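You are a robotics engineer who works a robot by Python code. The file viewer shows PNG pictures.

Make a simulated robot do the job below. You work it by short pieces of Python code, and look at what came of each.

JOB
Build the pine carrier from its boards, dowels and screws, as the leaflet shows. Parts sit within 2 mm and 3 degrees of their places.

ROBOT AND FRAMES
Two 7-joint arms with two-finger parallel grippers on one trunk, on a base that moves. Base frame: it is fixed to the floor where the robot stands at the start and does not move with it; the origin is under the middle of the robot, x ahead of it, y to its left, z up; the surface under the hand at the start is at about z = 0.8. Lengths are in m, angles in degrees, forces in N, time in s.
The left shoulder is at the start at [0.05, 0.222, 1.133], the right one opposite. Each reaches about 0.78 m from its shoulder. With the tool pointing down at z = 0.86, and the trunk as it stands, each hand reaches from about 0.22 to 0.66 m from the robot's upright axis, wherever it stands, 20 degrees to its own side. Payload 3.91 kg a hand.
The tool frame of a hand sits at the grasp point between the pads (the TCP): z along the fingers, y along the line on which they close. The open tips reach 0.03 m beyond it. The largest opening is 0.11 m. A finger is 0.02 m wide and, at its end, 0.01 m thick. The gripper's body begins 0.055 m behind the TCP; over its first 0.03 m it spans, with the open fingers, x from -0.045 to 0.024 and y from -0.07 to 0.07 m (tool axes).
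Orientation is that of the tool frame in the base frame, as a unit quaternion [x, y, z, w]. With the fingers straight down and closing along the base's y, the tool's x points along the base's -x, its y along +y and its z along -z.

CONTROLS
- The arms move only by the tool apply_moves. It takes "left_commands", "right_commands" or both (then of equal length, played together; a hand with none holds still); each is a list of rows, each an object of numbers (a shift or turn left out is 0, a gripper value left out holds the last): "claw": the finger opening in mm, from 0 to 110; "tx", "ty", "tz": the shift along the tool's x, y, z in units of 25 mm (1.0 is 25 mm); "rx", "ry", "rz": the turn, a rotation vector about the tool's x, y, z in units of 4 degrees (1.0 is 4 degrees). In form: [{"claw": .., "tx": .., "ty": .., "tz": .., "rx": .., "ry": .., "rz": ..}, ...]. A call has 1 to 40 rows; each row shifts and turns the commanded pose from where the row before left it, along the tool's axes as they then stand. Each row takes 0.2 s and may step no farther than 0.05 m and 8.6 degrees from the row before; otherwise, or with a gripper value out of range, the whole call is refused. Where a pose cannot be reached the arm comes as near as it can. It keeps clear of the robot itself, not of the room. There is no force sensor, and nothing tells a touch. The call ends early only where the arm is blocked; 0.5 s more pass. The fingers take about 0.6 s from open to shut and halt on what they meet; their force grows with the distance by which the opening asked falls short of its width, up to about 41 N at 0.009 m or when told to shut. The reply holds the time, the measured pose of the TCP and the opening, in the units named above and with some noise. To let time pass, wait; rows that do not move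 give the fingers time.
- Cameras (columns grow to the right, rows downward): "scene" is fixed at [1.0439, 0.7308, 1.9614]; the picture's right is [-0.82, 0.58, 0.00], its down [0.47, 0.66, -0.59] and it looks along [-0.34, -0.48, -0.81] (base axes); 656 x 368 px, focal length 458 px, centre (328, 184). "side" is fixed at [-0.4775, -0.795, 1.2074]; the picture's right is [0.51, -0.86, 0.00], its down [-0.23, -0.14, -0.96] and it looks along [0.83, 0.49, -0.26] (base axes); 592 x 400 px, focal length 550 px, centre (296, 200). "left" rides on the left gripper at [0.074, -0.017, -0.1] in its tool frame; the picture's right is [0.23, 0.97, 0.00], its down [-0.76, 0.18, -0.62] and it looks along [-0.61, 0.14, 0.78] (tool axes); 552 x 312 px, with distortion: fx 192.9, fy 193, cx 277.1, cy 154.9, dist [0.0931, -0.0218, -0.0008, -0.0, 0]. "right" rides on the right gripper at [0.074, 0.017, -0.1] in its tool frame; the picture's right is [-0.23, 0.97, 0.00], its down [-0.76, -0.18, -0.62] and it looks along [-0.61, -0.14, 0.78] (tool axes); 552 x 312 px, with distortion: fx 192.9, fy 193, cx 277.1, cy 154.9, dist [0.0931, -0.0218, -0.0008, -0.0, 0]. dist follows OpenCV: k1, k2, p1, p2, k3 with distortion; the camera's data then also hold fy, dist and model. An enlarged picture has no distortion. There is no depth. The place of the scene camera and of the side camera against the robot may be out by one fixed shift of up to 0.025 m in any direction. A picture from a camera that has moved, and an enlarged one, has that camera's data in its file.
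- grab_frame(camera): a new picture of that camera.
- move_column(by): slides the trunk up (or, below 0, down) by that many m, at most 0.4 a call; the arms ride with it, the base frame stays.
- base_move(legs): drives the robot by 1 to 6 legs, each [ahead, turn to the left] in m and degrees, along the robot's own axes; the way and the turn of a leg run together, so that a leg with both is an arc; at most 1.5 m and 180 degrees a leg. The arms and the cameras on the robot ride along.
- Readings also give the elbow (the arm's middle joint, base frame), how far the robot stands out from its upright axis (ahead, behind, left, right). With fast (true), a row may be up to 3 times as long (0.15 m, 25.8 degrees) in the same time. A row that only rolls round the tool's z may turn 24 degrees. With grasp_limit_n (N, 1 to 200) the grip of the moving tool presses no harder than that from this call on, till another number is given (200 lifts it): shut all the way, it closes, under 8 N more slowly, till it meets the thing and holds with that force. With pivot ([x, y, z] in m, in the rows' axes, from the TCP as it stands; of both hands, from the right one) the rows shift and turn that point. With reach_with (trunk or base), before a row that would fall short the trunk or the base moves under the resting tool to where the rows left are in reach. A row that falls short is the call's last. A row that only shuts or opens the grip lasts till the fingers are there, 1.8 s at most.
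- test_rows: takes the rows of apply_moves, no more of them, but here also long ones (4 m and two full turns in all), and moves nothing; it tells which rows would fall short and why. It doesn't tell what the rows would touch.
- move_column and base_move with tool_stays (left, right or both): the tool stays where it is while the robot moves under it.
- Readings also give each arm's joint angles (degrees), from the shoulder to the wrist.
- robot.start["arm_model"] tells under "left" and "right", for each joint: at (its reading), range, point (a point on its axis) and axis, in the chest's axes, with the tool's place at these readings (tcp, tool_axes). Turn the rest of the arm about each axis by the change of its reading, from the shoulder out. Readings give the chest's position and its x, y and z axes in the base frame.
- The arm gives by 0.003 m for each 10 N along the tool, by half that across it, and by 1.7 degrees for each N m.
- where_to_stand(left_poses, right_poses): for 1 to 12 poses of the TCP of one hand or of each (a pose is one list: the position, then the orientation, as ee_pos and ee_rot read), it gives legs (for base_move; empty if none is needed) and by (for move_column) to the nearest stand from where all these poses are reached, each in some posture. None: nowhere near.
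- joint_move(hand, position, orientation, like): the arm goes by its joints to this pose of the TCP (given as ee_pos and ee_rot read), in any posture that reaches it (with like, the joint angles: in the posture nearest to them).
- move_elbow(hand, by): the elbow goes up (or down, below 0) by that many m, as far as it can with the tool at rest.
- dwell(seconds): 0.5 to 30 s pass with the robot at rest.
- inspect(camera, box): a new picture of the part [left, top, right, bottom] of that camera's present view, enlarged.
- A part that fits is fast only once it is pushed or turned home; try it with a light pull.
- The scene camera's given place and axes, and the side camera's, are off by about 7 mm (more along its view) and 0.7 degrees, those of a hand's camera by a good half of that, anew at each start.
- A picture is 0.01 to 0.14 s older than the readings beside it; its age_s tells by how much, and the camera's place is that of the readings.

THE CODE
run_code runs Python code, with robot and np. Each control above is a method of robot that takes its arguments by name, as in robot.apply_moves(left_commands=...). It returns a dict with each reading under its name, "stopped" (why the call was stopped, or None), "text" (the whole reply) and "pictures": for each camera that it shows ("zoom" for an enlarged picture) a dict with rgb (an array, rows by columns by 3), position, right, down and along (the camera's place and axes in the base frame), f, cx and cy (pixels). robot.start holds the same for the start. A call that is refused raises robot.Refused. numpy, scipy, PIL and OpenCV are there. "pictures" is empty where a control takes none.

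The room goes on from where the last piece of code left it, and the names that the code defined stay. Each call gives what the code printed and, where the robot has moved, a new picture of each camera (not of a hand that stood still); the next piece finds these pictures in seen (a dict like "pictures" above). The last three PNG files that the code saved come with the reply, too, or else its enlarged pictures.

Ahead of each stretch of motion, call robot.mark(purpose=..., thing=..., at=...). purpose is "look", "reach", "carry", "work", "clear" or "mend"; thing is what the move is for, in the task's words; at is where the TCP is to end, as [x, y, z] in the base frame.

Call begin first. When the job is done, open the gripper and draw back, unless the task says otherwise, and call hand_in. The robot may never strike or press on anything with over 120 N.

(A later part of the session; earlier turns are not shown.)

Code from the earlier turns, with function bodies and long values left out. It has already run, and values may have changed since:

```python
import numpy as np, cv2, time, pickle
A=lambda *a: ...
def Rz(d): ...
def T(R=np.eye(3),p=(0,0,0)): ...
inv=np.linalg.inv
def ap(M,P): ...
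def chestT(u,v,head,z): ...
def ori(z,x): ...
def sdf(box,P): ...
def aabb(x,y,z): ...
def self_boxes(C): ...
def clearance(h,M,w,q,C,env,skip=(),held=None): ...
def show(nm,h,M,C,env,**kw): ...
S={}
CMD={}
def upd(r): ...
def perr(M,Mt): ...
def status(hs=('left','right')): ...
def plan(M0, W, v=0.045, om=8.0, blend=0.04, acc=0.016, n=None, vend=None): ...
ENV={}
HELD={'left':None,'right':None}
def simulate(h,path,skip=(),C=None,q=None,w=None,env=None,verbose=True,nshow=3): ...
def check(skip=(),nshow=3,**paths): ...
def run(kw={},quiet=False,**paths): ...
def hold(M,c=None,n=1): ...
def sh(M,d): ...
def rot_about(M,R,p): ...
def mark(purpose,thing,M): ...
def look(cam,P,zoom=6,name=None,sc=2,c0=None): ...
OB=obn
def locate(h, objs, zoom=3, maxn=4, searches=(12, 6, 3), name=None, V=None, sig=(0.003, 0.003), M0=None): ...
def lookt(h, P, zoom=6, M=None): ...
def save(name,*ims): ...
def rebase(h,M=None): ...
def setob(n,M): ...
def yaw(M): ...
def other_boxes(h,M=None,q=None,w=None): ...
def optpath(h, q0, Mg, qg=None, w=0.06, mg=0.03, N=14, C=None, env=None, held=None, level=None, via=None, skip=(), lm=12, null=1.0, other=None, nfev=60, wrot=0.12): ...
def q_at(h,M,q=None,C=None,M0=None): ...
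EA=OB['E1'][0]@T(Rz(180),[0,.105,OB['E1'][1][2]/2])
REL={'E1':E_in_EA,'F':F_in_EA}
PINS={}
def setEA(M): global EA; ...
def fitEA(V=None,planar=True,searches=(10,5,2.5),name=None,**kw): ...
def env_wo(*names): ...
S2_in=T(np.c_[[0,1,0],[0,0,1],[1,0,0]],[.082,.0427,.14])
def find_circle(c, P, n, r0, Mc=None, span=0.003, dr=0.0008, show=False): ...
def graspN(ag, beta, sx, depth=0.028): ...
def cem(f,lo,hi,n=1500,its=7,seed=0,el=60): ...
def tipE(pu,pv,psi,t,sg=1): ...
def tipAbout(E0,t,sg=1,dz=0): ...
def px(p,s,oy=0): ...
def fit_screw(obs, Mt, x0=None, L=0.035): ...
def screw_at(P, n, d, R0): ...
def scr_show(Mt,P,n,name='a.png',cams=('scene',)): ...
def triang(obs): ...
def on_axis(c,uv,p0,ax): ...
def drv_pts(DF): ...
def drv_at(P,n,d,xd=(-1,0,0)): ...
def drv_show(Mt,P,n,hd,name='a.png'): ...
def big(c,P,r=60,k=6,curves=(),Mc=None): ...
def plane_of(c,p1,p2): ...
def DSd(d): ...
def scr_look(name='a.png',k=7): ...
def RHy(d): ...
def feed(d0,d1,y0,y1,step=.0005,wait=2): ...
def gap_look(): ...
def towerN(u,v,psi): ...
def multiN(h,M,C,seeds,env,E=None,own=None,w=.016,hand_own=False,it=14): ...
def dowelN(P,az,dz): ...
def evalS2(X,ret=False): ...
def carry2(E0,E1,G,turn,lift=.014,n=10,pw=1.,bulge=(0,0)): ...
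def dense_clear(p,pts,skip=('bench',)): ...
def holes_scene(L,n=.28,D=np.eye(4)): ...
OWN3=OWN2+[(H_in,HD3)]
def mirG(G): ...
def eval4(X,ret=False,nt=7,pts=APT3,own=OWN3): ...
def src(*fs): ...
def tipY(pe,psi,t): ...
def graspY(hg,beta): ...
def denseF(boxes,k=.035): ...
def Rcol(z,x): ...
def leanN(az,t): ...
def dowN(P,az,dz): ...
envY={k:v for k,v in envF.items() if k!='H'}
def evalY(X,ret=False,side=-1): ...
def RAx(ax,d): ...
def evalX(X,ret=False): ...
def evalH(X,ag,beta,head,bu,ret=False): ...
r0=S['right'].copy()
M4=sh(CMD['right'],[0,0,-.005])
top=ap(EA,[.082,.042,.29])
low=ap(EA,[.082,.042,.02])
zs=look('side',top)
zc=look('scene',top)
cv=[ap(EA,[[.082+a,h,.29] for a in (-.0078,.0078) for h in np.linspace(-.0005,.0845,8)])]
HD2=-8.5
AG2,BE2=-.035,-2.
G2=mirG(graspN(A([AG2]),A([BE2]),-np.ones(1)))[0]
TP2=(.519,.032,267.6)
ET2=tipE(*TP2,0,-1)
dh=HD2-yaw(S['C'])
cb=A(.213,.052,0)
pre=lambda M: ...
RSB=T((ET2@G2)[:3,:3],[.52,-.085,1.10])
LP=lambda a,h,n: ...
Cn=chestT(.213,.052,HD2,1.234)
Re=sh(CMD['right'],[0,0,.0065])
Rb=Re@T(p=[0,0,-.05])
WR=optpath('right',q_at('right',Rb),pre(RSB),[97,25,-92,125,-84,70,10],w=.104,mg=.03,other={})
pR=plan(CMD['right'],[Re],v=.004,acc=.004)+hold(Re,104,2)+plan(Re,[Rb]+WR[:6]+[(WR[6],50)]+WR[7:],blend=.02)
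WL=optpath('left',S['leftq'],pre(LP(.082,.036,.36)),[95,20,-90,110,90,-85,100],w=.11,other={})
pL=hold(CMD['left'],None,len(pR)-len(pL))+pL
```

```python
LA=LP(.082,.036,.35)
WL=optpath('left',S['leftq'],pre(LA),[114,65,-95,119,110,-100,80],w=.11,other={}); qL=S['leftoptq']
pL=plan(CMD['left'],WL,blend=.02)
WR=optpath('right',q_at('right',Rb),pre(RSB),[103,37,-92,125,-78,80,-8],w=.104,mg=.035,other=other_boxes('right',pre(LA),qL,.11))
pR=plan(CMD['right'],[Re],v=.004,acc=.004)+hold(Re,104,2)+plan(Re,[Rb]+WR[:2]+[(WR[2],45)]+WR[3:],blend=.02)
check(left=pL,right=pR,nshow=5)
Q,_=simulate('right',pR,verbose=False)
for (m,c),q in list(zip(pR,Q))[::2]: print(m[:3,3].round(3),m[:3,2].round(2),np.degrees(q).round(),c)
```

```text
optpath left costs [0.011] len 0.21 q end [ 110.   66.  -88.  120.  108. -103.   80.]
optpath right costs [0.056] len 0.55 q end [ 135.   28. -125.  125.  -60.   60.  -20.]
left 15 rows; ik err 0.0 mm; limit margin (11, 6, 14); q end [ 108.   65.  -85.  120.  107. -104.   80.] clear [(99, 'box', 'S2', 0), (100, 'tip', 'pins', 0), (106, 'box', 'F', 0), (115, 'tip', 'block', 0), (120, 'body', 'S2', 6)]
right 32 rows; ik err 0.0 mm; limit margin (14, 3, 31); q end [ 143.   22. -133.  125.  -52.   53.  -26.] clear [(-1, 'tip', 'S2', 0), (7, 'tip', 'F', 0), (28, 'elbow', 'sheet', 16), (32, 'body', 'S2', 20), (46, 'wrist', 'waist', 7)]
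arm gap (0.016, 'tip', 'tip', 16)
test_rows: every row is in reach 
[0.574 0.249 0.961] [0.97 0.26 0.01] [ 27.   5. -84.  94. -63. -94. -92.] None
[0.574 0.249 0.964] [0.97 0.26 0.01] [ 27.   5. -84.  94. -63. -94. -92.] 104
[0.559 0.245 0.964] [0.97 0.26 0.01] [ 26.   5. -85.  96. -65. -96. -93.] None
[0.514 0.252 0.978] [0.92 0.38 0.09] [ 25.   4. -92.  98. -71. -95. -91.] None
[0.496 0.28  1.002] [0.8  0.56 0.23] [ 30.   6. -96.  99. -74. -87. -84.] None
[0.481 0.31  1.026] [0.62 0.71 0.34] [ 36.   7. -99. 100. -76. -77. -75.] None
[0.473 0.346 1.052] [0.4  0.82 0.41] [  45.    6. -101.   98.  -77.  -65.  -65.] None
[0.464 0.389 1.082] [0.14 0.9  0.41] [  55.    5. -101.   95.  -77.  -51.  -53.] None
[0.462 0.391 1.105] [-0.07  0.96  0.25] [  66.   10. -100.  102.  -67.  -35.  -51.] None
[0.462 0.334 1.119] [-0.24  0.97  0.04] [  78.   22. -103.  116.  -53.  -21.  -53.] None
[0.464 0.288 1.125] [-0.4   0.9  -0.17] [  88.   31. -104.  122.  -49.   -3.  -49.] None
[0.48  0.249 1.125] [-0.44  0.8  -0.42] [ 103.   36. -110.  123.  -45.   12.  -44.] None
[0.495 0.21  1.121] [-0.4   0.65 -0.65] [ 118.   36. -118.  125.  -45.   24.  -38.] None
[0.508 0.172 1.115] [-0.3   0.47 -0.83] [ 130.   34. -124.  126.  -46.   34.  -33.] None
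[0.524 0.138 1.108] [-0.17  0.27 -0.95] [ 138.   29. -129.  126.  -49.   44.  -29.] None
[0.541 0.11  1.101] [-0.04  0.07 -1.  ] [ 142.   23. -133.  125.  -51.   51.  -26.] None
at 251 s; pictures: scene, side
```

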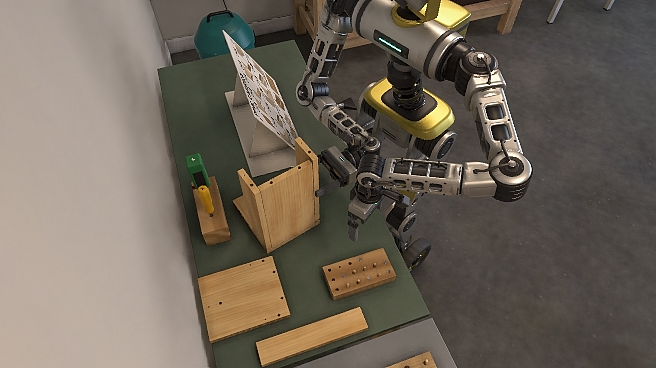

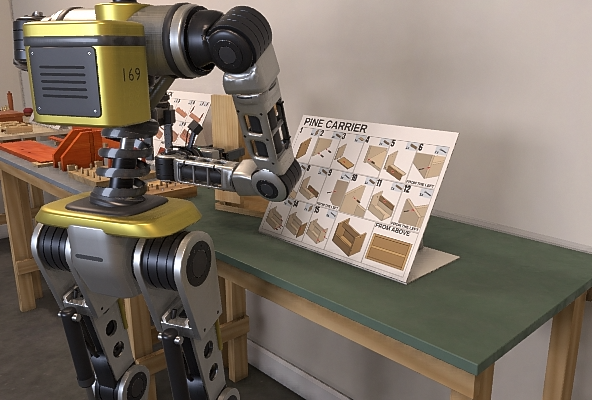

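```python
Rb2=sh(Re@T(p=[0,0,-.08]),[0,0,.02])
pR=plan(CMD['right'],[Re],v=.004,acc=.004)+hold(Re,104,2)+plan(Re,[Re@T(p=[0,0,-.03]),(Rb2,104)],blend=.02); pR[-1]=(pR[-1][0],45)
check(left=pL,right=pR,nshow=4)
qR=q_at('right',Rb2)
for d in (0,-5,-10,-15,-20,-25,-30,-35):
    Rr=lambda M:rot_about(M,Rz(d),cb); print(d,clearance('right',Rr(Rb2),.045,qR,Rr(S['C']),ENV)[:2],clearance('left',Rr(pre(LA)),.11,qL,Rr(S['C']),ENV)[:1])
```

```text
left 15 rows; ik err 0.0 mm; limit margin (11, 6, 14); q end [ 108.   65.  -85.  120.  107. -104.   80.] clear [(99, 'box', 'S2', 0), (100, 'tip', 'pins', 0), (106, 'box', 'F', 0), (115, 'tip', 'block', 0)]
right 8 rows; ik err 0.0 mm; limit margin (11, 6, 7); q end [  22.    2.  -91.  102.  -71. -104.  -99.] clear [(-1, 'tip', 'S2', 0), (7, 'tip', 'F', 0), (23, 'wrist', 'waist', 7), (55, 'wrist', 'pelvis', 7)]
arm gap (0.081, 'body', 'body', 0)
test_rows: every row is in reach 
0 [(0.0228, 'wrist', 'waist'), (0.0547, 'wrist', 'pelvis')] [(0.1528, 'tip', 'S2')]
-5 [(0.0228, 'wrist', 'waist'), (0.0547, 'wrist', 'pelvis')] [(0.1161, 'tip', 'S2')]
-10 [(0.0228, 'wrist', 'waist'), (0.0529, 'tip', 'S2')] [(0.0797, 'tip', 'S2')]
-15 [(0.0228, 'wrist', 'waist'), (0.0522, 'tip', 'S2')] [(0.0463, 'tip', 'S2')]
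-20 [(0.0228, 'wrist', 'waist'), (0.0547, 'wrist', 'pelvis')] [(0.0295, 'tip', 'S2')]
-25 [(0.0228, 'wrist', 'waist'), (0.0547, 'wrist', 'pelvis')] [(0.0295, 'tip', 'S2')]
-30 [(0.0228, 'wrist', 'waist'), (0.0505, 'tip', 'sheet')] [(0.0295, 'tip', 'S2')]
-35 [(0.0228, 'wrist', 'waist'), (0.0447, 'tip', 'sheet')] [(0.0298, 'tip', 'S2')]
at 251 s; pictures: scene, side
```

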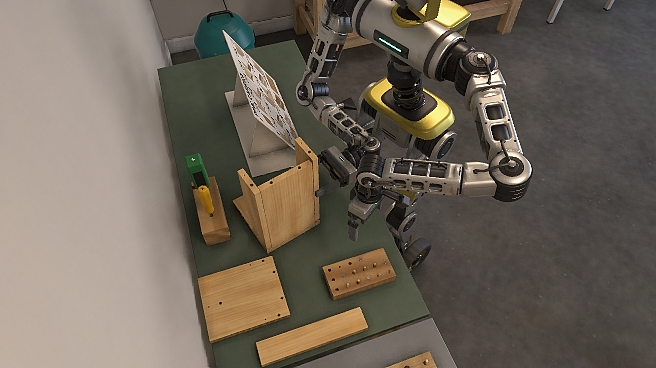

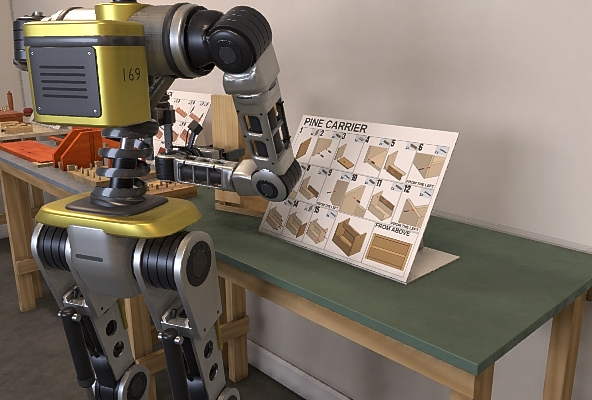

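```python
Rb2=sh(Re@T(p=[0,0,-.07]),[0,0,.02])
pR=plan(CMD['right'],[Re],v=.004,acc=.004)+hold(Re,104,2)+plan(Re,[Re@T(p=[0,0,-.03]),Rb2],blend=.02)+hold(Rb2,45)
mark('clear','side 2',Rb2); run(left=pL,right=pR)
top=ap(EA,[.082,.042,.29]); zs=look('side',top); zc=look('scene',top)
save('a.png',np.hstack([big(zs,top,100,4,cv)[0],big(zc,top,100,4,cv)[0]]))
```

```text
left joints allow a turn about the tool's z of : [250.0, -90.0]
right joints allow a turn about the tool's z of : [30.0, -80.0]
left [0.4231 0.437  1.1678] w 109.7 q [ 108.   66.  -85.  120.  108. -105.   81.] err mm [ 0.4 -1.4  2.4] deg [-0.06  0.1   0.45]
right [0.508  0.2332 0.9848] w 44.8 q [  18.    2.  -86.  102.  -74.  -98. -100.] err mm [1.5 2.3 1.1] deg [0.33 0.17 0.11]
chest [0.2142 0.0526 1.2349] head 24.56 t 254.7
at 255 s; pictures: scene, right, left, side, a.png
```

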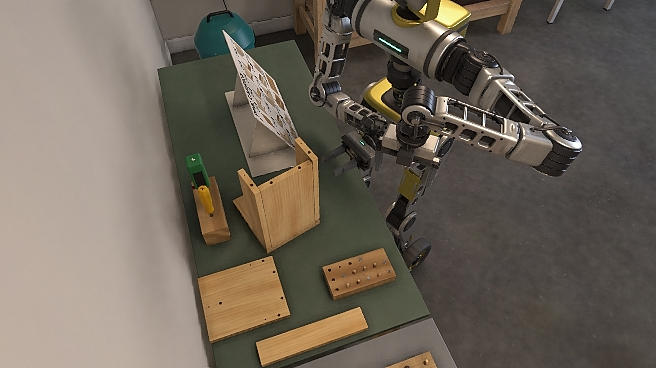

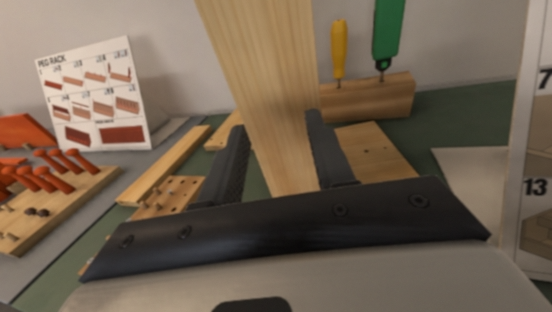

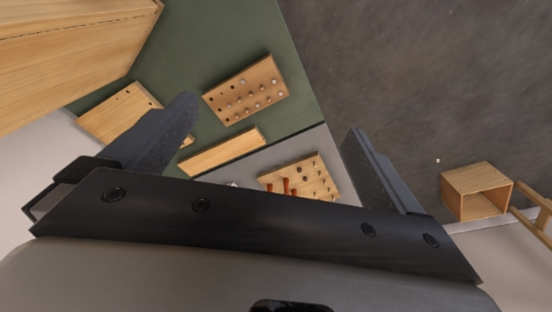

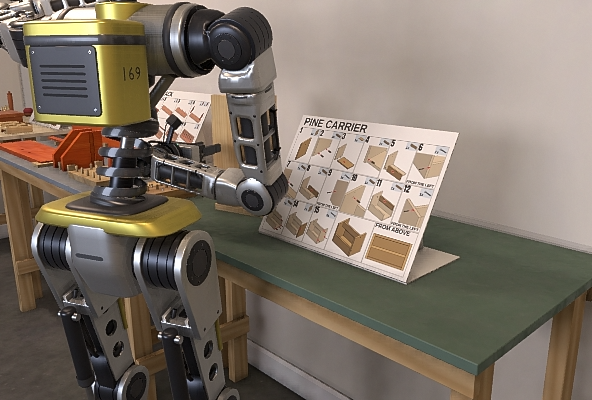

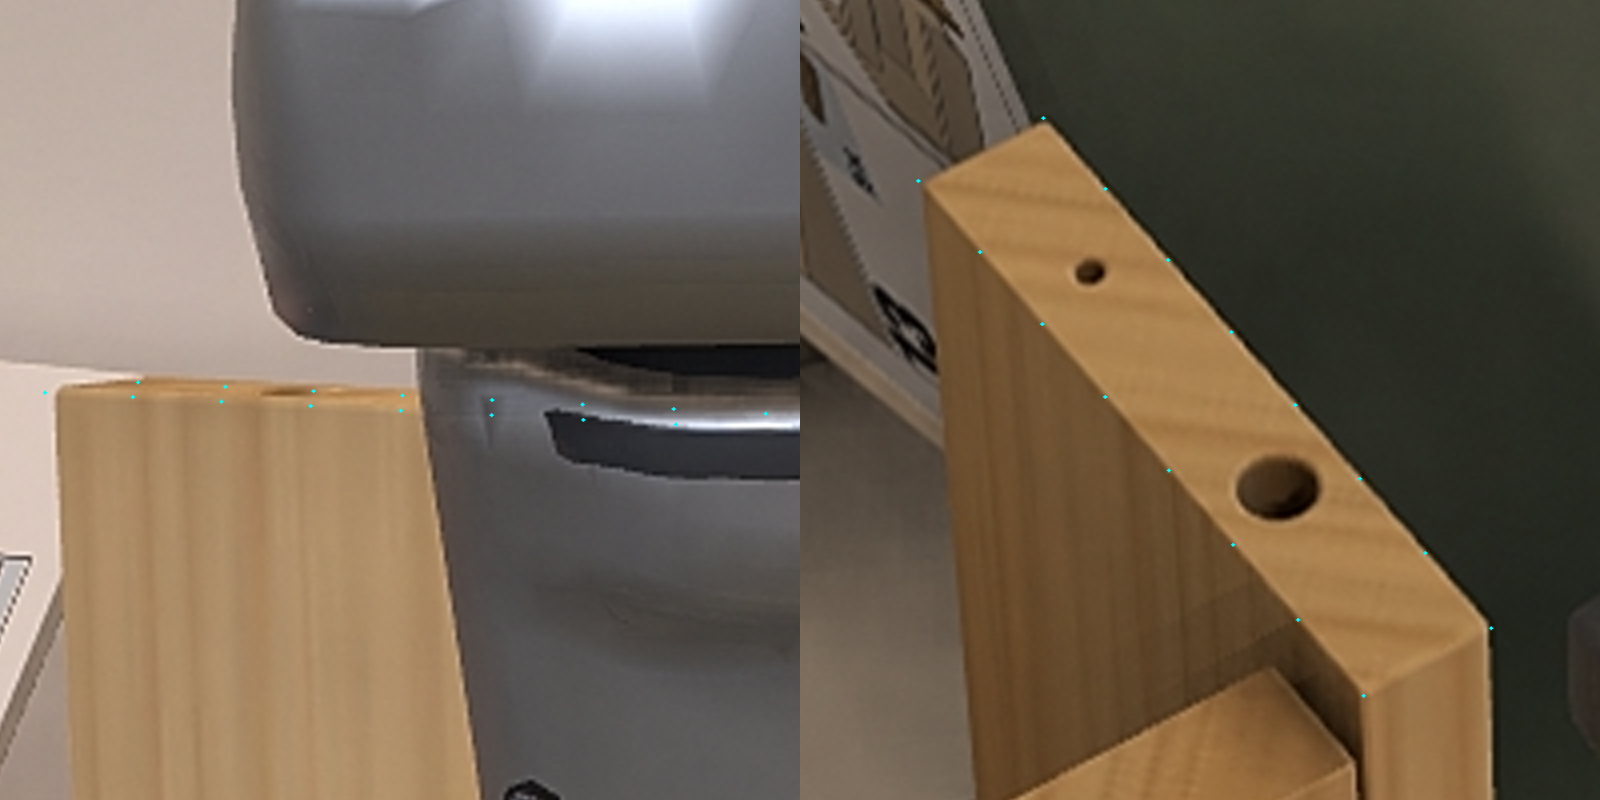

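```python
C0=S['C'].copy(); Lr0,Rr0=S['left'].copy(),S['right'].copy()
mark('reach','side 2',LA)
r=upd(robot.base_move(legs=[[0,float(HD2-yaw(S['C']))]])); print(r['text'][:200]); 
Dm=S['C']@inv(C0)
for h in ('left','right'): CMD[h]=Dm@CMD[h]
status(); print(ap(inv(EA),S['left'][:3,3])*1e3, r['robot x, y, heading'])
Mt=locate('left',['F','S1','E1','E2','H','B'],name='a.png',sig=(.004,.004),searches=(16,6,3)); print(ap(inv(EA),Mt[:3,3])*1e3,perr(Mt,LA))
```

```text
clock: 256.9
left_ee_pos: [0.6479, 0.0862, 1.1683]
left_ee_rot: [0.004, 1.0, 0.002, -0.001]
left_gripper_width: 0.1097
left_joint angles: [107.7, 65.5, -84.5, 119.9, 107.6, -104.9, 81.1]
left_elbow: [
left [0.5999 0.2595 1.1683] w 109.7 q [ 108.   66.  -84.  120.  108. -105.   81.] err mm [ 0.  -1.7  2.9] deg [0.18 0.17 0.3 ]
right [0.5594 0.0404 0.9845] w 44.8 q [  18.    2.  -86.  102.  -73.  -98. -100.] err mm [ 3.  -1.3  0.8] deg [0.28 0.06 0.02]
chest [0.2142 0.0525 1.2349] head -8.63 t 256.9
[ 82.183   37.9599 352.8912] [0.2255, -0.0074, -24.5]
locate left seen-read mm [ 0.81 -1.93 -0.63] deg [ 0.01 -0.03  0.1 ] n 469 med 0.21 sd [0.26 0.07 0.11 0.2  0.62 0.34]
[ 81.9038  40.0312 352.2577] (array([ 1.1485, -3.8653,  2.2577]), array([0.2007, 0.1384, 0.2678]))
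at 257 s; pictures: scene, right, left, side, a.png
```

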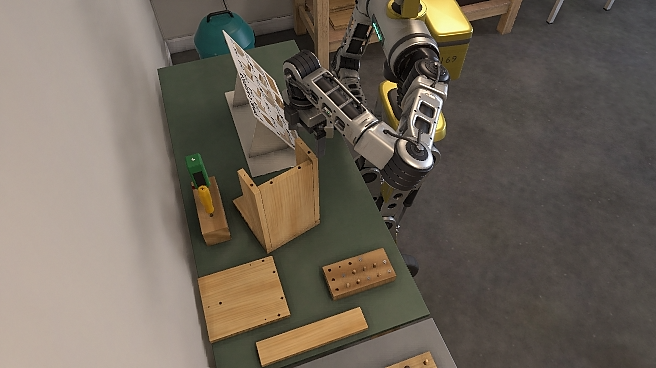

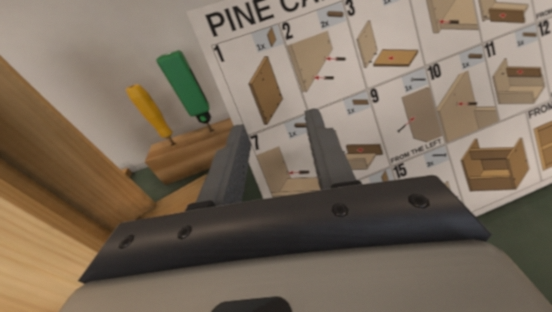

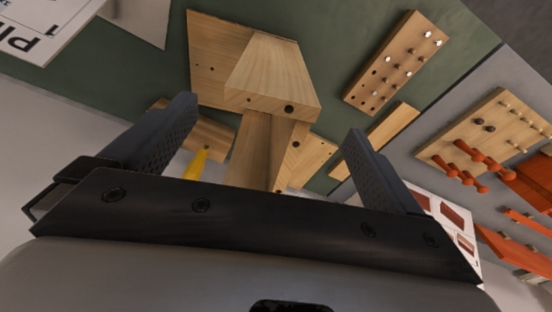

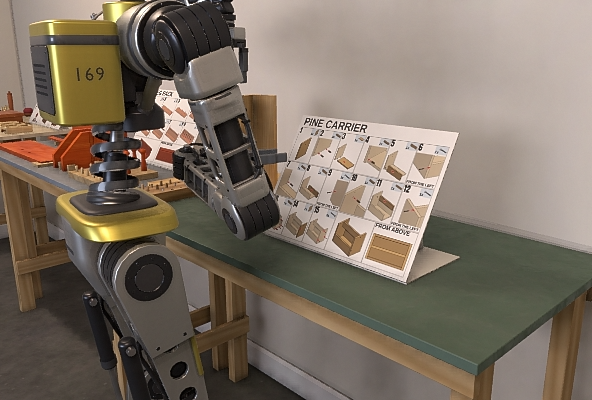

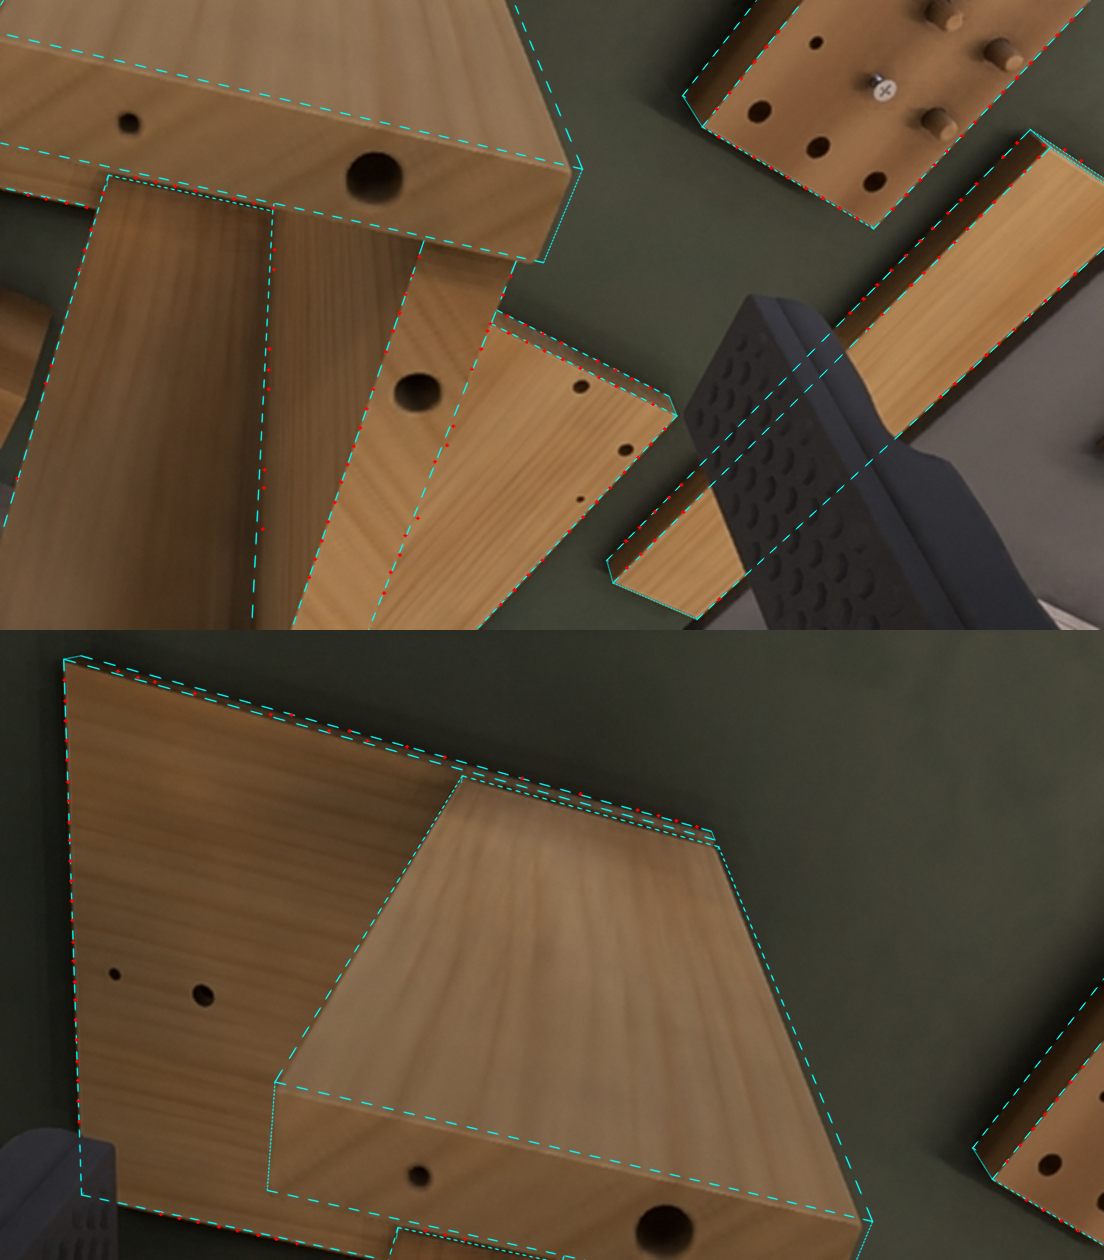

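```python
for a,h_,r_,n_ in ((.082,.028,.0044,.291),(.082,.064,.0018,.291),(.04,.008,.0044,.28)):
    P=ap(EA,[a,h_,n_]); z=lookt('left',P,6,Mt); Pc,rr,sc=find_circle(z,P,[0,0,1],r_,span=.003,dr=.0004); print((ap(inv(EA),Pc)*1e3).round(2),rr,sc)
rebase('left'); L1=LP(.082,.0365,.243)
pL=plan(CMD['left'],[LP(.082,.0365,.32),L1],blend=.015,acc=.012)
WR=optpath('right',S['rightq'],RSB,[103,37,-92,125,-78,80,-8],w=.045,mg=.04,other=other_boxes('right',L1,q_at('left',L1),.11))
pR=plan(CMD['right'],WR,blend=.02)
check(left=pL,right=pR,nshow=4)
Q,_=simulate('right',pR,verbose=False)
for (m,c),q in list(zip(pR,Q))[::2]: print(m[:3,3].round(3),m[:3,2].round(2),np.degrees(q).round(),c)
```

```text
[ 81.62  28.21 291.  ] 0.00395 0.8289508642855674
[ 81.55  63.81 291.  ] 0.00135 0.9045733310129376
[ 39.3    8.09 280.  ] 0.00395 0.8111948711154213
optpath right costs [0.026] len 0.20 q end [ 112.   36. -101.  125.  -74.   80.  -10.]
left 6 rows; ik err 0.0 mm; limit margin (11, 6, 0); q end [ 95.  69. -93. 126.  93. -90.  80.] clear [(7, 'tip', 'S2', 4), (18, 'body', 'F', 5), (18, 'tip', 'F', 2), (106, 'box', 'S1', 5)]
right 23 rows; ik err 0.0 mm; limit margin (15, 4, 16); q end [ 134.   28. -124.  125.  -61.   61.  -18.] clear [(30, 'wrist', 'waist', 0), (37, 'tip', 'sheet', 0), (50, 'elbow', 'pelvis', 0), (57, 'tip', 'gusset', 6)]
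arm gap (0.17, 'tip', 'finger', 3)
test_rows: every row is in reach 
[0.557 0.039 0.984] [ 0.96 -0.26  0.02] [  18.    5.  -87.  104.  -73.  -96. -100.] None
[0.56  0.025 0.987] [ 1.   -0.04  0.05] [ 22.  16. -90. 112. -70. -86. -97.] None
[0.56  0.008 0.99 ] [0.97 0.22 0.07] [ 28.  29. -93. 120. -68. -71. -91.] None
[ 0.56  -0.009  0.995] [0.88 0.47 0.05] [ 36.  42. -96. 125. -67. -54. -83.] None
[ 0.56  -0.027  1.002] [ 0.73  0.68 -0.02] [ 45.  52. -97. 127. -70. -34. -72.] None
[ 0.559 -0.043  1.014] [ 0.56  0.81 -0.16] [ 54.  60. -95. 128. -72. -12. -62.] None
[ 0.557 -0.056  1.028] [ 0.39  0.85 -0.35] [  75.   62. -106.  128.  -65.    5.  -59.] None
[ 0.552 -0.065  1.044] [ 0.25  0.79 -0.57] [ 102.   58. -122.  129.  -67.   16.  -45.] None
[ 0.545 -0.072  1.06 ] [ 0.15  0.63 -0.76] [ 116.   51. -126.  129.  -69.   29.  -33.] None
[ 0.536 -0.077  1.076] [ 0.08  0.42 -0.9 ] [ 125.   43. -126.  128.  -67.   42.  -25.] None
[ 0.526 -0.082  1.092] [ 0.03  0.17 -0.98] [ 131.   33. -125.  126.  -63.   54.  -20.] None
[ 0.52  -0.085  1.1  ] [ 0.    0.03 -1.  ] [ 134.   28. -124.  125.  -61.   61.  -18.] None
at 257 s; pictures: scene, side, 848_zoom.png, 849_zoom.png, 850_zoom.png
```

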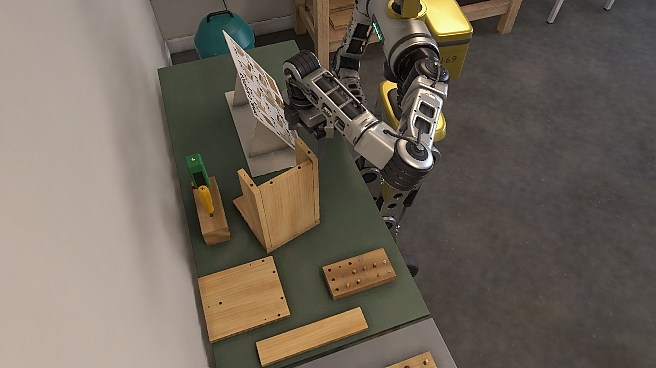

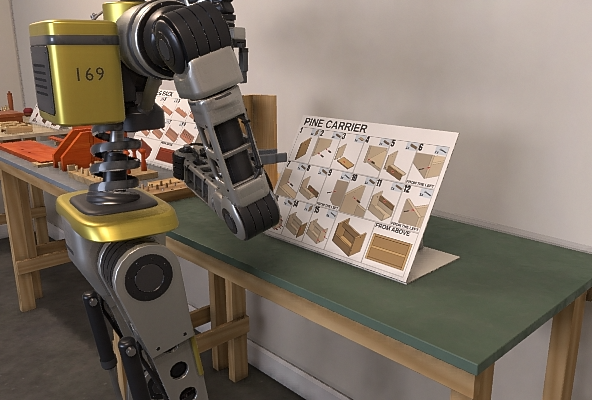

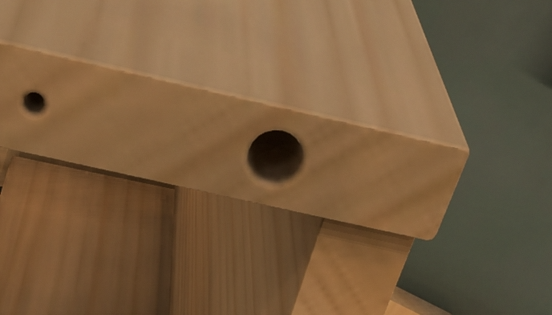

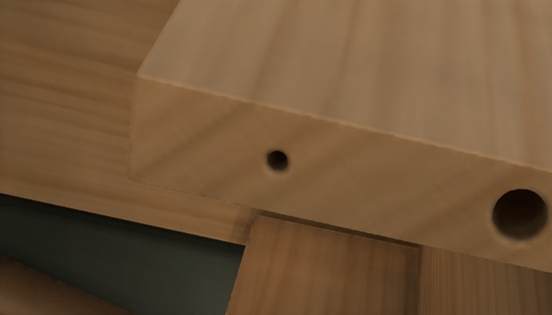

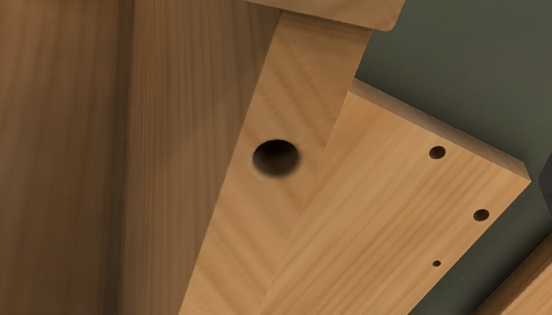

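```python
L2=LP(.082,.0365,.208)
pL=plan(CMD['left'],[LP(.082,.0365,.32),LP(.082,.0365,.240)],blend=.015,acc=.012,vend=.008); pL+=plan(pL[-1][0],[L2],v=.0025,acc=.0025)
mark('work','side 2',LP(.082,.0365,.225)); run(left=pL,right=pR)
print(ap(inv(EA),S['left'][:3,3])*1e3)
top=ap(EA,[.082,.0,.28]); low=ap(EA,[.09,.04,0]); zc=look('scene',top); zl=look('scene',low); zs=look('side',low)
save('a.png',np.hstack([big(zc,top,70,4)[0],big(zl,low,70,4)[0],big(zs,low,70,4)[0]]))
```

```text
left joints allow a turn about the tool's z of : [250.0, -90.0]
right joints allow a turn about the tool's z of : [210.0, -160.0]
left [0.5976 0.2607 1.0395] w 109.7 q [ 91.  69. -92. 126.  89. -89.  80.] err mm [-2.1 -0.2 16.1] deg [ 0.26 -0.52 -0.17]
right [ 0.5219 -0.0863  1.098 ] w 44.8 q [ 115.   35. -105.  124.  -72.   76.  -12.] err mm [ 1.9 -1.3 -2. ] deg [ 0.26 -0.38 -0.12]
chest [0.2093 0.05   1.2347] head -8.65 t 262.6
[ 84.1026  36.1805 224.0912]
at 263 s; pictures: scene, right, left, side, a.png
```

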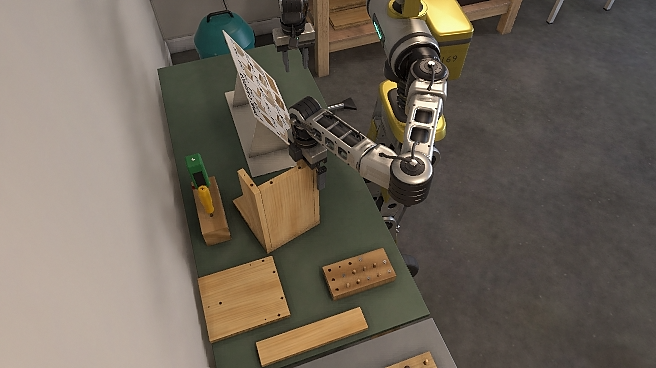

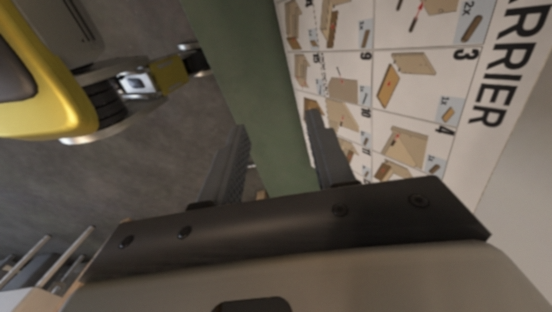

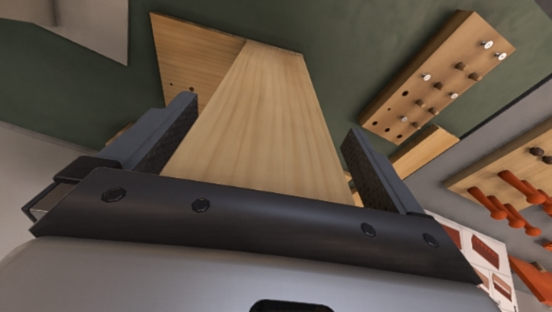

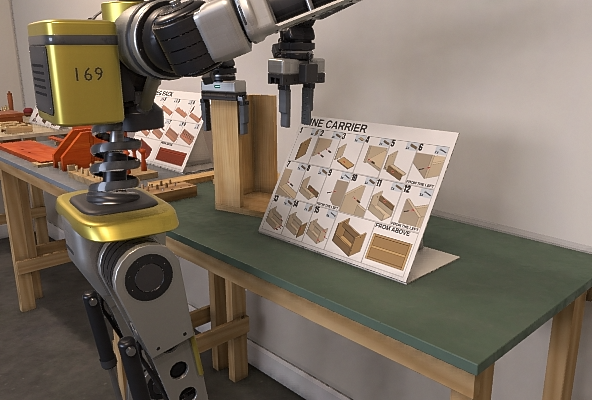

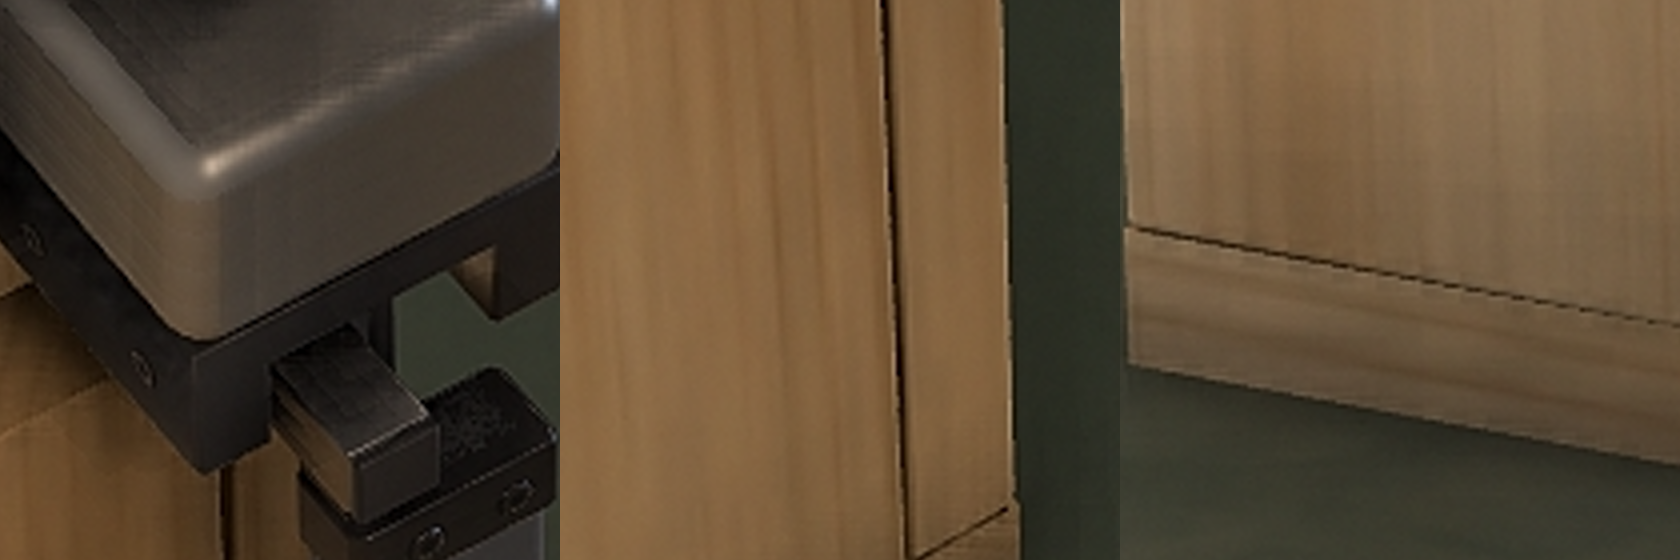

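```python
run(left=plan(CMD['left'],[LP(.082,.0365,.203)],v=.0025,acc=.0025))
print(ap(inv(EA),S['left'][:3,3])*1e3)
zl=look('scene',low); zs=look('side',low); zs2=look('side',ap(EA,[-.074,.085,0]))
save('a.png',np.hstack([big(zl,ap(EA,[.08,0,0]),70,4)[0],big(zs,low,70,4)[0],big(zs2,ap(EA,[-.074,.07,0]),70,4)[0]]))
```

```text
left joints allow a turn about the tool's z of : [250.0, -90.0]
left [0.5979 0.2608 1.0395] w 109.7 q [ 91.  69. -92. 126.  89. -89.  80.] err mm [-1.8 -0.2 21.1] deg [ 0.32 -0.74 -0.17]
chest [0.2089 0.0502 1.2347] head -8.65 t 263.4
[ 83.8026  36.1772 224.0912]
at 263 s; pictures: scene, side, a.png
```

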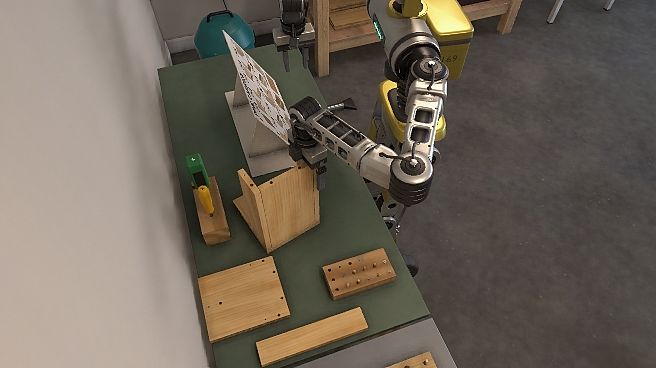

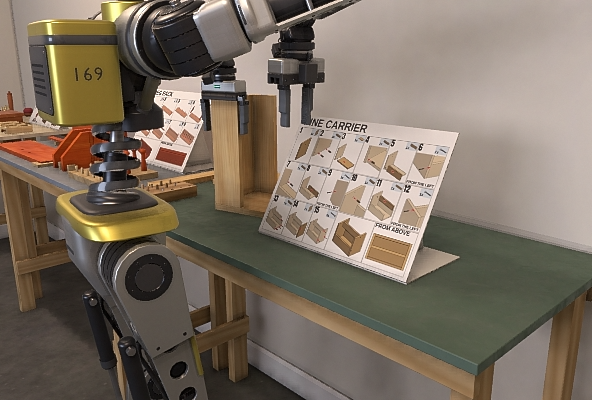

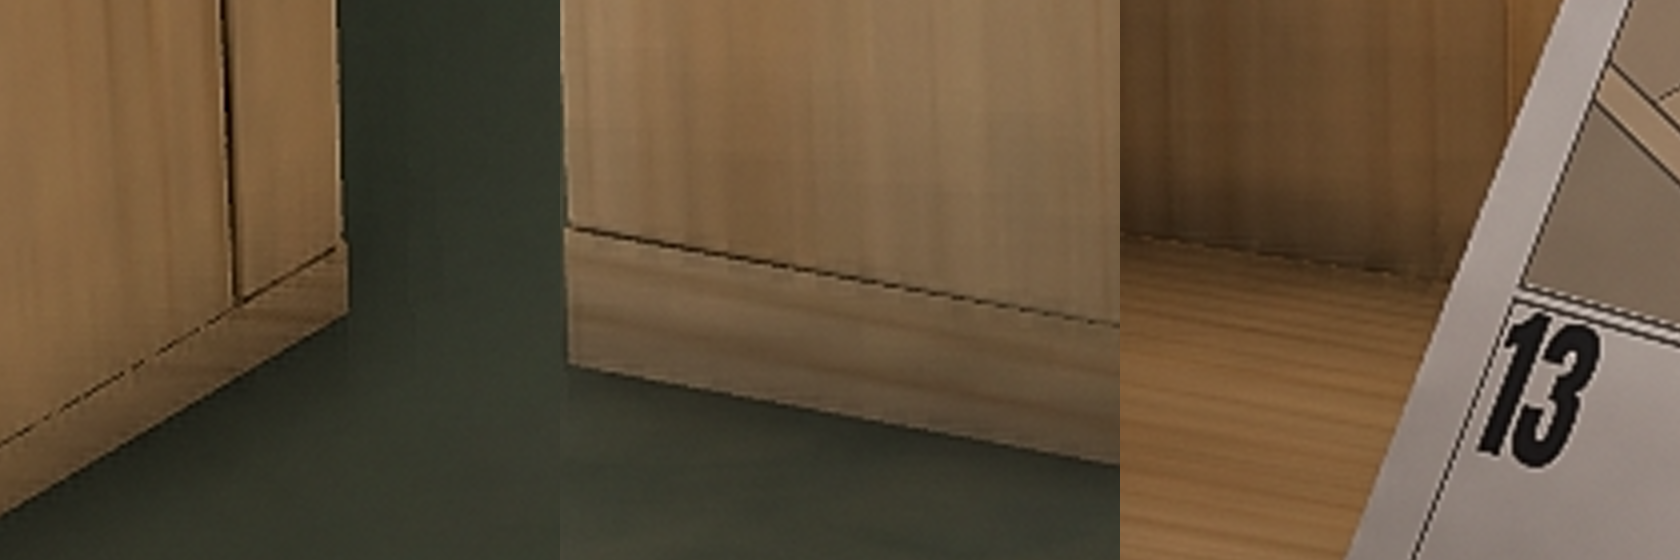

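```python
REL['S2']=S2_in; PINS.pop('d2'); ENV.pop('d2'); setEA(EA)
GL2=T(ori([0,0,-1],[1,0,0]),[0,.008,.233])
W=[LP(.082,.0365,.233),LP(.045,.0365,.234),(LP(.015,.012,.233),60),EA@GL2]
p=plan(CMD['left'],W[:1],v=.012,acc=.008)+plan(W[0],W[1:],blend=.008,v=.025,acc=.012); check(left=p,nshow=4)
mark('reach','floor',EA@GL2); run(left=p)
Mt=locate('left',['F','S1','S2','E1','B'],name='a.png',sig=(.004,.004),searches=(16,6,3)); print(ap(inv(EA),Mt[:3,3])*1e3,perr(Mt,EA@GL2))
```

```text
left 9 rows; ik err 0.0 mm; limit margin (19, 4, 1); q end [ 91.  68. -91. 106.  91. -90.  62.] clear [(-8, 'body', 'S2', 0), (-6, 'body', 'F', 0), (7, 'tip', 'F', 6), (7, 'finger', 'S2', 4)]
arm gap (0.19, 'body', 'cam', 3)
test_rows: every row is in reach 
left joints allow a turn about the tool's z of : [230.0, -110.0]
left [0.6705 0.3133 1.0477] w 60.2 q [ 91.  68. -90. 108.  90. -90.  63.] err mm [-0.9  3.4 -0.7] deg [ 0.02  0.36 -0.17]
chest [0.2133 0.0523 1.236 ] head -8.65 t 265.7
locate left seen-read mm [ 1.23  0.12 -0.35] deg [-0.63 -0.03 -0.36] n 187 med 0.22 sd [0.4  0.11 0.07 0.61 1.58 0.37]
[ -1.2723   4.6607 231.9409] (array([ 0.3534,  3.556 , -1.0591]), array([-0.6057,  0.333 , -0.5358]))
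at 266 s; pictures: scene, left, side, a.png
```

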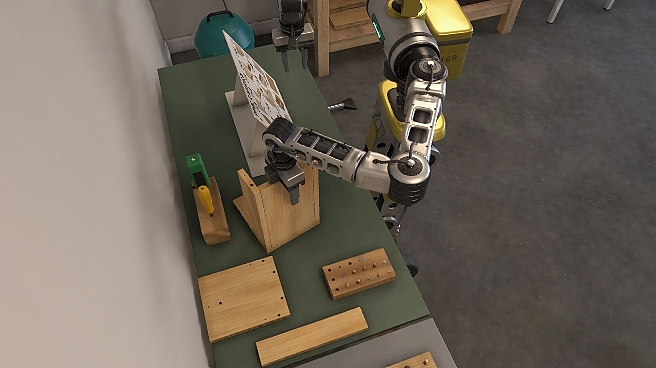

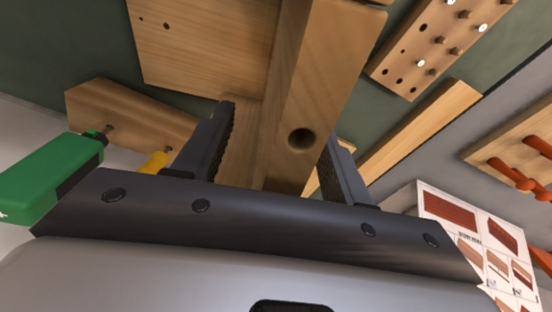

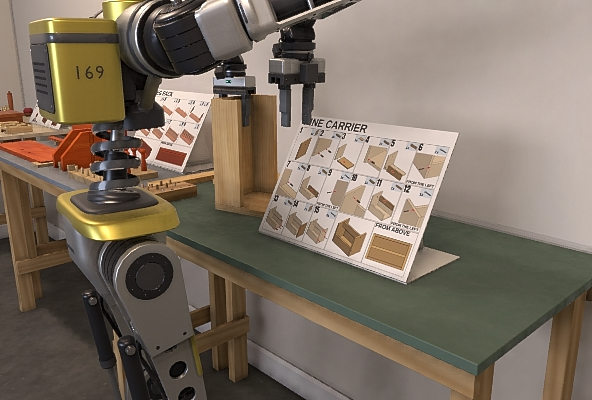

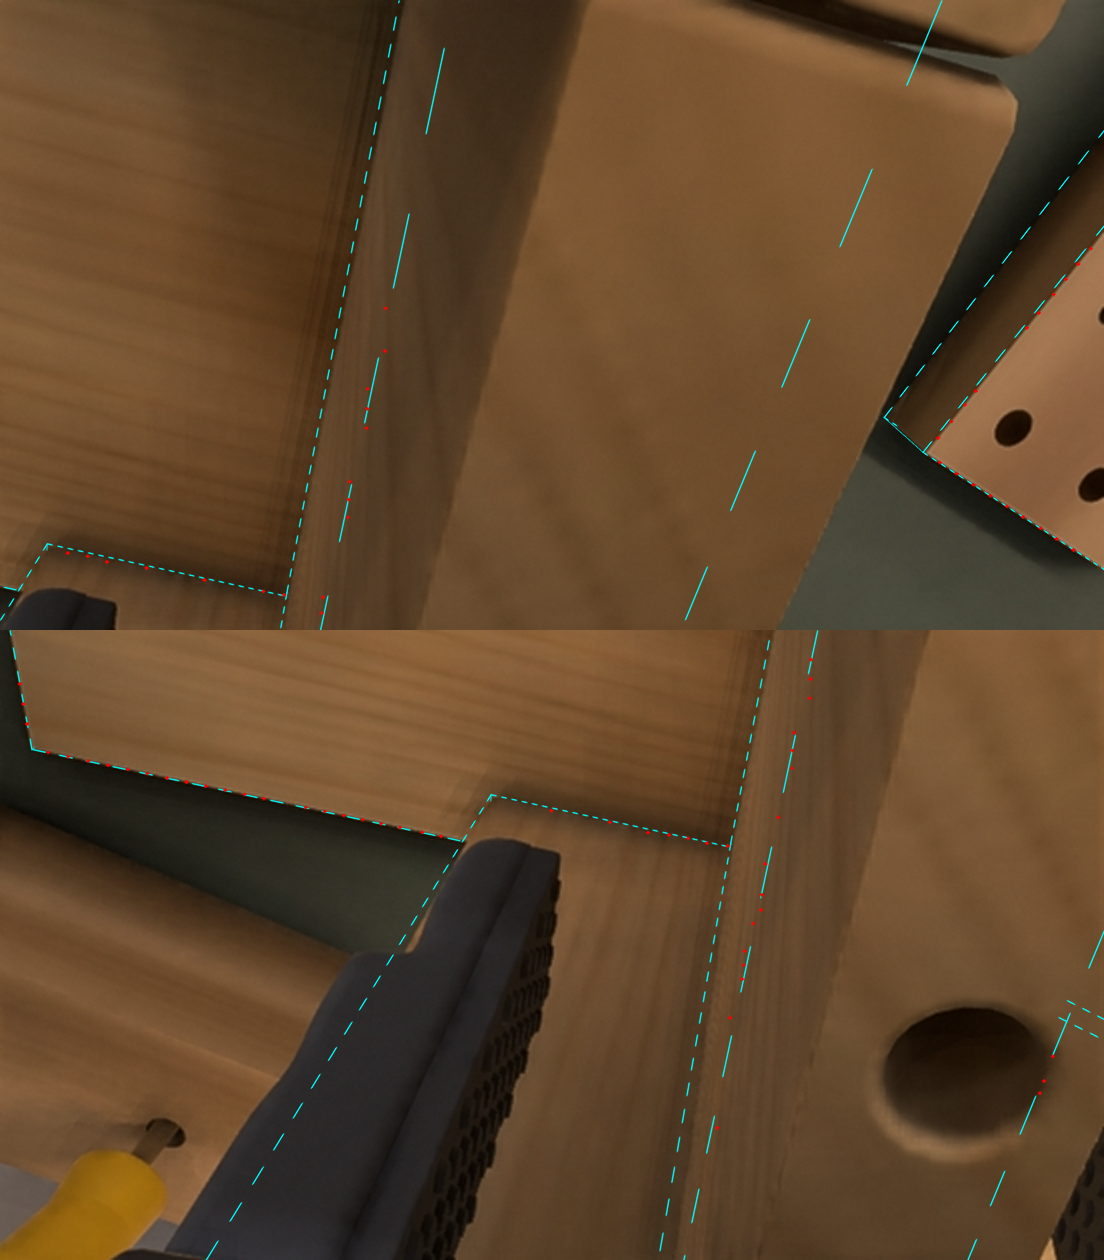

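```python
PT=denseF(OWN3[:4],.015); PTt=ap(inv(GL2),PT); envC={k:v for k,v in envY.items() if k!='bench'}; envC['H']=ENV['H']; envC.update(other_boxes('left')); envC.update(self_boxes(S['C']))
def dclear(Ms,pts,env): 
    X=np.vstack([ap(m,pts) for m in Ms]); return sorted((round(float(sdf(b,X).min())*1e3),k) for k,b in env.items())[:4]
turn=(TP2[2]-15.2)-360; print(turn,ap(ET2,[0,.105,0]))
for pw in (.8,1,1.3):
  for bg in ((0,0),(-.02,.03),(-.03,.05),(0,.06),(-.04,.08)):
    W=carry2(EA,ET2,GL2,turn,n=16,pw=pw,bulge=bg); print(pw,bg,dclear(W[2:-3],PTt,envC))
```

```text
-107.59999999999997 [0.4179 0.1263 0.8154]
0.8 (0, 0) [(-11, 'plate'), (-3, 'sheet'), (28, 'gusset'), (39, 'pelvis')]
0.8 (-0.02, 0.03) [(1, 'sheet'), (5, 'plate'), (31, 'pelvis'), (33, 'thigh')]
0.8 (-0.03, 0.05) [(20, 'sheet'), (24, 'plate'), (29, 'thigh'), (30, 'pelvis')]
0.8 (0, 0.06) [(24, 'sheet'), (27, 'plate'), (34, 'E2'), (40, 'thigh')]
0.8 (-0.04, 0.08) [(28, 'pelvis'), (28, 'thigh'), (34, 'sheet'), (37, 'plate')]
1 (0, 0) [(-11, 'plate'), (-2, 'sheet'), (29, 'gusset'), (45, 'pelvis')]
1 (-0.02, 0.03) [(3, 'sheet'), (5, 'plate'), (36, 'E2'), (38, 'pelvis')]
1 (-0.03, 0.05) [(24, 'sheet'), (26, 'plate'), (29, 'E2'), (35, 'thigh')]
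1 (0, 0.06) [(24, 'E2'), (25, 'sheet'), (28, 'plate'), (46, 'thigh')]
1 (-0.04, 0.08) [(21, 'E2'), (34, 'thigh'), (35, 'pelvis'), (35, 'sheet')]
1.3 (0, 0) [(-11, 'plate'), (-3, 'sheet'), (36, 'gusset'), (41, 'E2')]
1.3 (-0.02, 0.03) [(10, 'plate'), (10, 'sheet'), (30, 'E2'), (47, 'thigh')]
1.3 (-0.03, 0.05) [(22, 'E2'), (24, 'sheet'), (28, 'plate'), (44, 'thigh')]
1.3 (0, 0.06) [(18, 'E2'), (25, 'sheet'), (29, 'plate'), (55, 'thigh')]
1.3 (-0.04, 0.08) [(11, 'E2'), (36, 'sheet'), (39, 'plate'), (43, 'thigh')]
at 266 s; pictures: none, as the robot has not moved
```

```python
W=carry2(EA,ET2,GL2,turn,n=12,pw=.9,bulge=(-.015,.056))
p=plan(CMD['left'],W,blend=.01,v=.035,om=6,acc=.008,vend=.005); print(len(p),dclear([m for m,_ in p],PTt,envC))
HELD['left']=ap(inv(GL2),denseF(OWN3[:4],.08)); sk=('E1','F','S1','S2',('held','bench'))
check(left=p,skip=sk)
mark('carry','End A with floor and sides',W[-1])
run(left=hold(CMD['left'],0),quiet=True); print(S['leftw']); assert .012<S['leftw']<.018
run(left=p); setEA(ET2); fitEA(name='a.png',searches=(14,6,3))
```

```text
24 [(1, 'plate'), (4, 'sheet'), (18, 'E2'), (25, 'thigh')]
left 24 rows; ik err 0.0 mm; limit margin (8, 4, 18); q end [ 91.  41. -90. 135.  90. -90.  10.] clear [(4, 'held', 'sheet', 19), (11, 'held', 'plate', 19), (18, 'held', 'E2', 0)]
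arm gap (0.061, 'wrist', 'cam', 23)
test_rows: every row is in reach 
left joints allow a turn about the tool's z of : [230.0, -110.0]
0.0159
left joints allow a turn about the tool's z of : [180.0, -160.0]
left [0.5201 0.1236 1.0539] w 16.0 q [ 92.  41. -92. 136.  89. -89.  10.] err mm [5.3 1.3 6.5] deg [-0.22 -2.31 -1.17]
chest [0.2137 0.053  1.2404] head -8.65 t 271.7
fit ['E1', 'F', 'S1', 'S2'] moved mm [9.92 0.86 0.  ] deg [-0.   -0.   -1.53] n 138 sd [0.2 0.3 0.  0.  0.  1.3]
   med px 1.03, share within 1 px 0.49
   End A centre [0.4279 0.1287 0.8154] a [ 0.069  0.998 -0.   ] n [-0.  0.  1.] psi -93.93
at 272 s; pictures: scene, left, side, a.png
```

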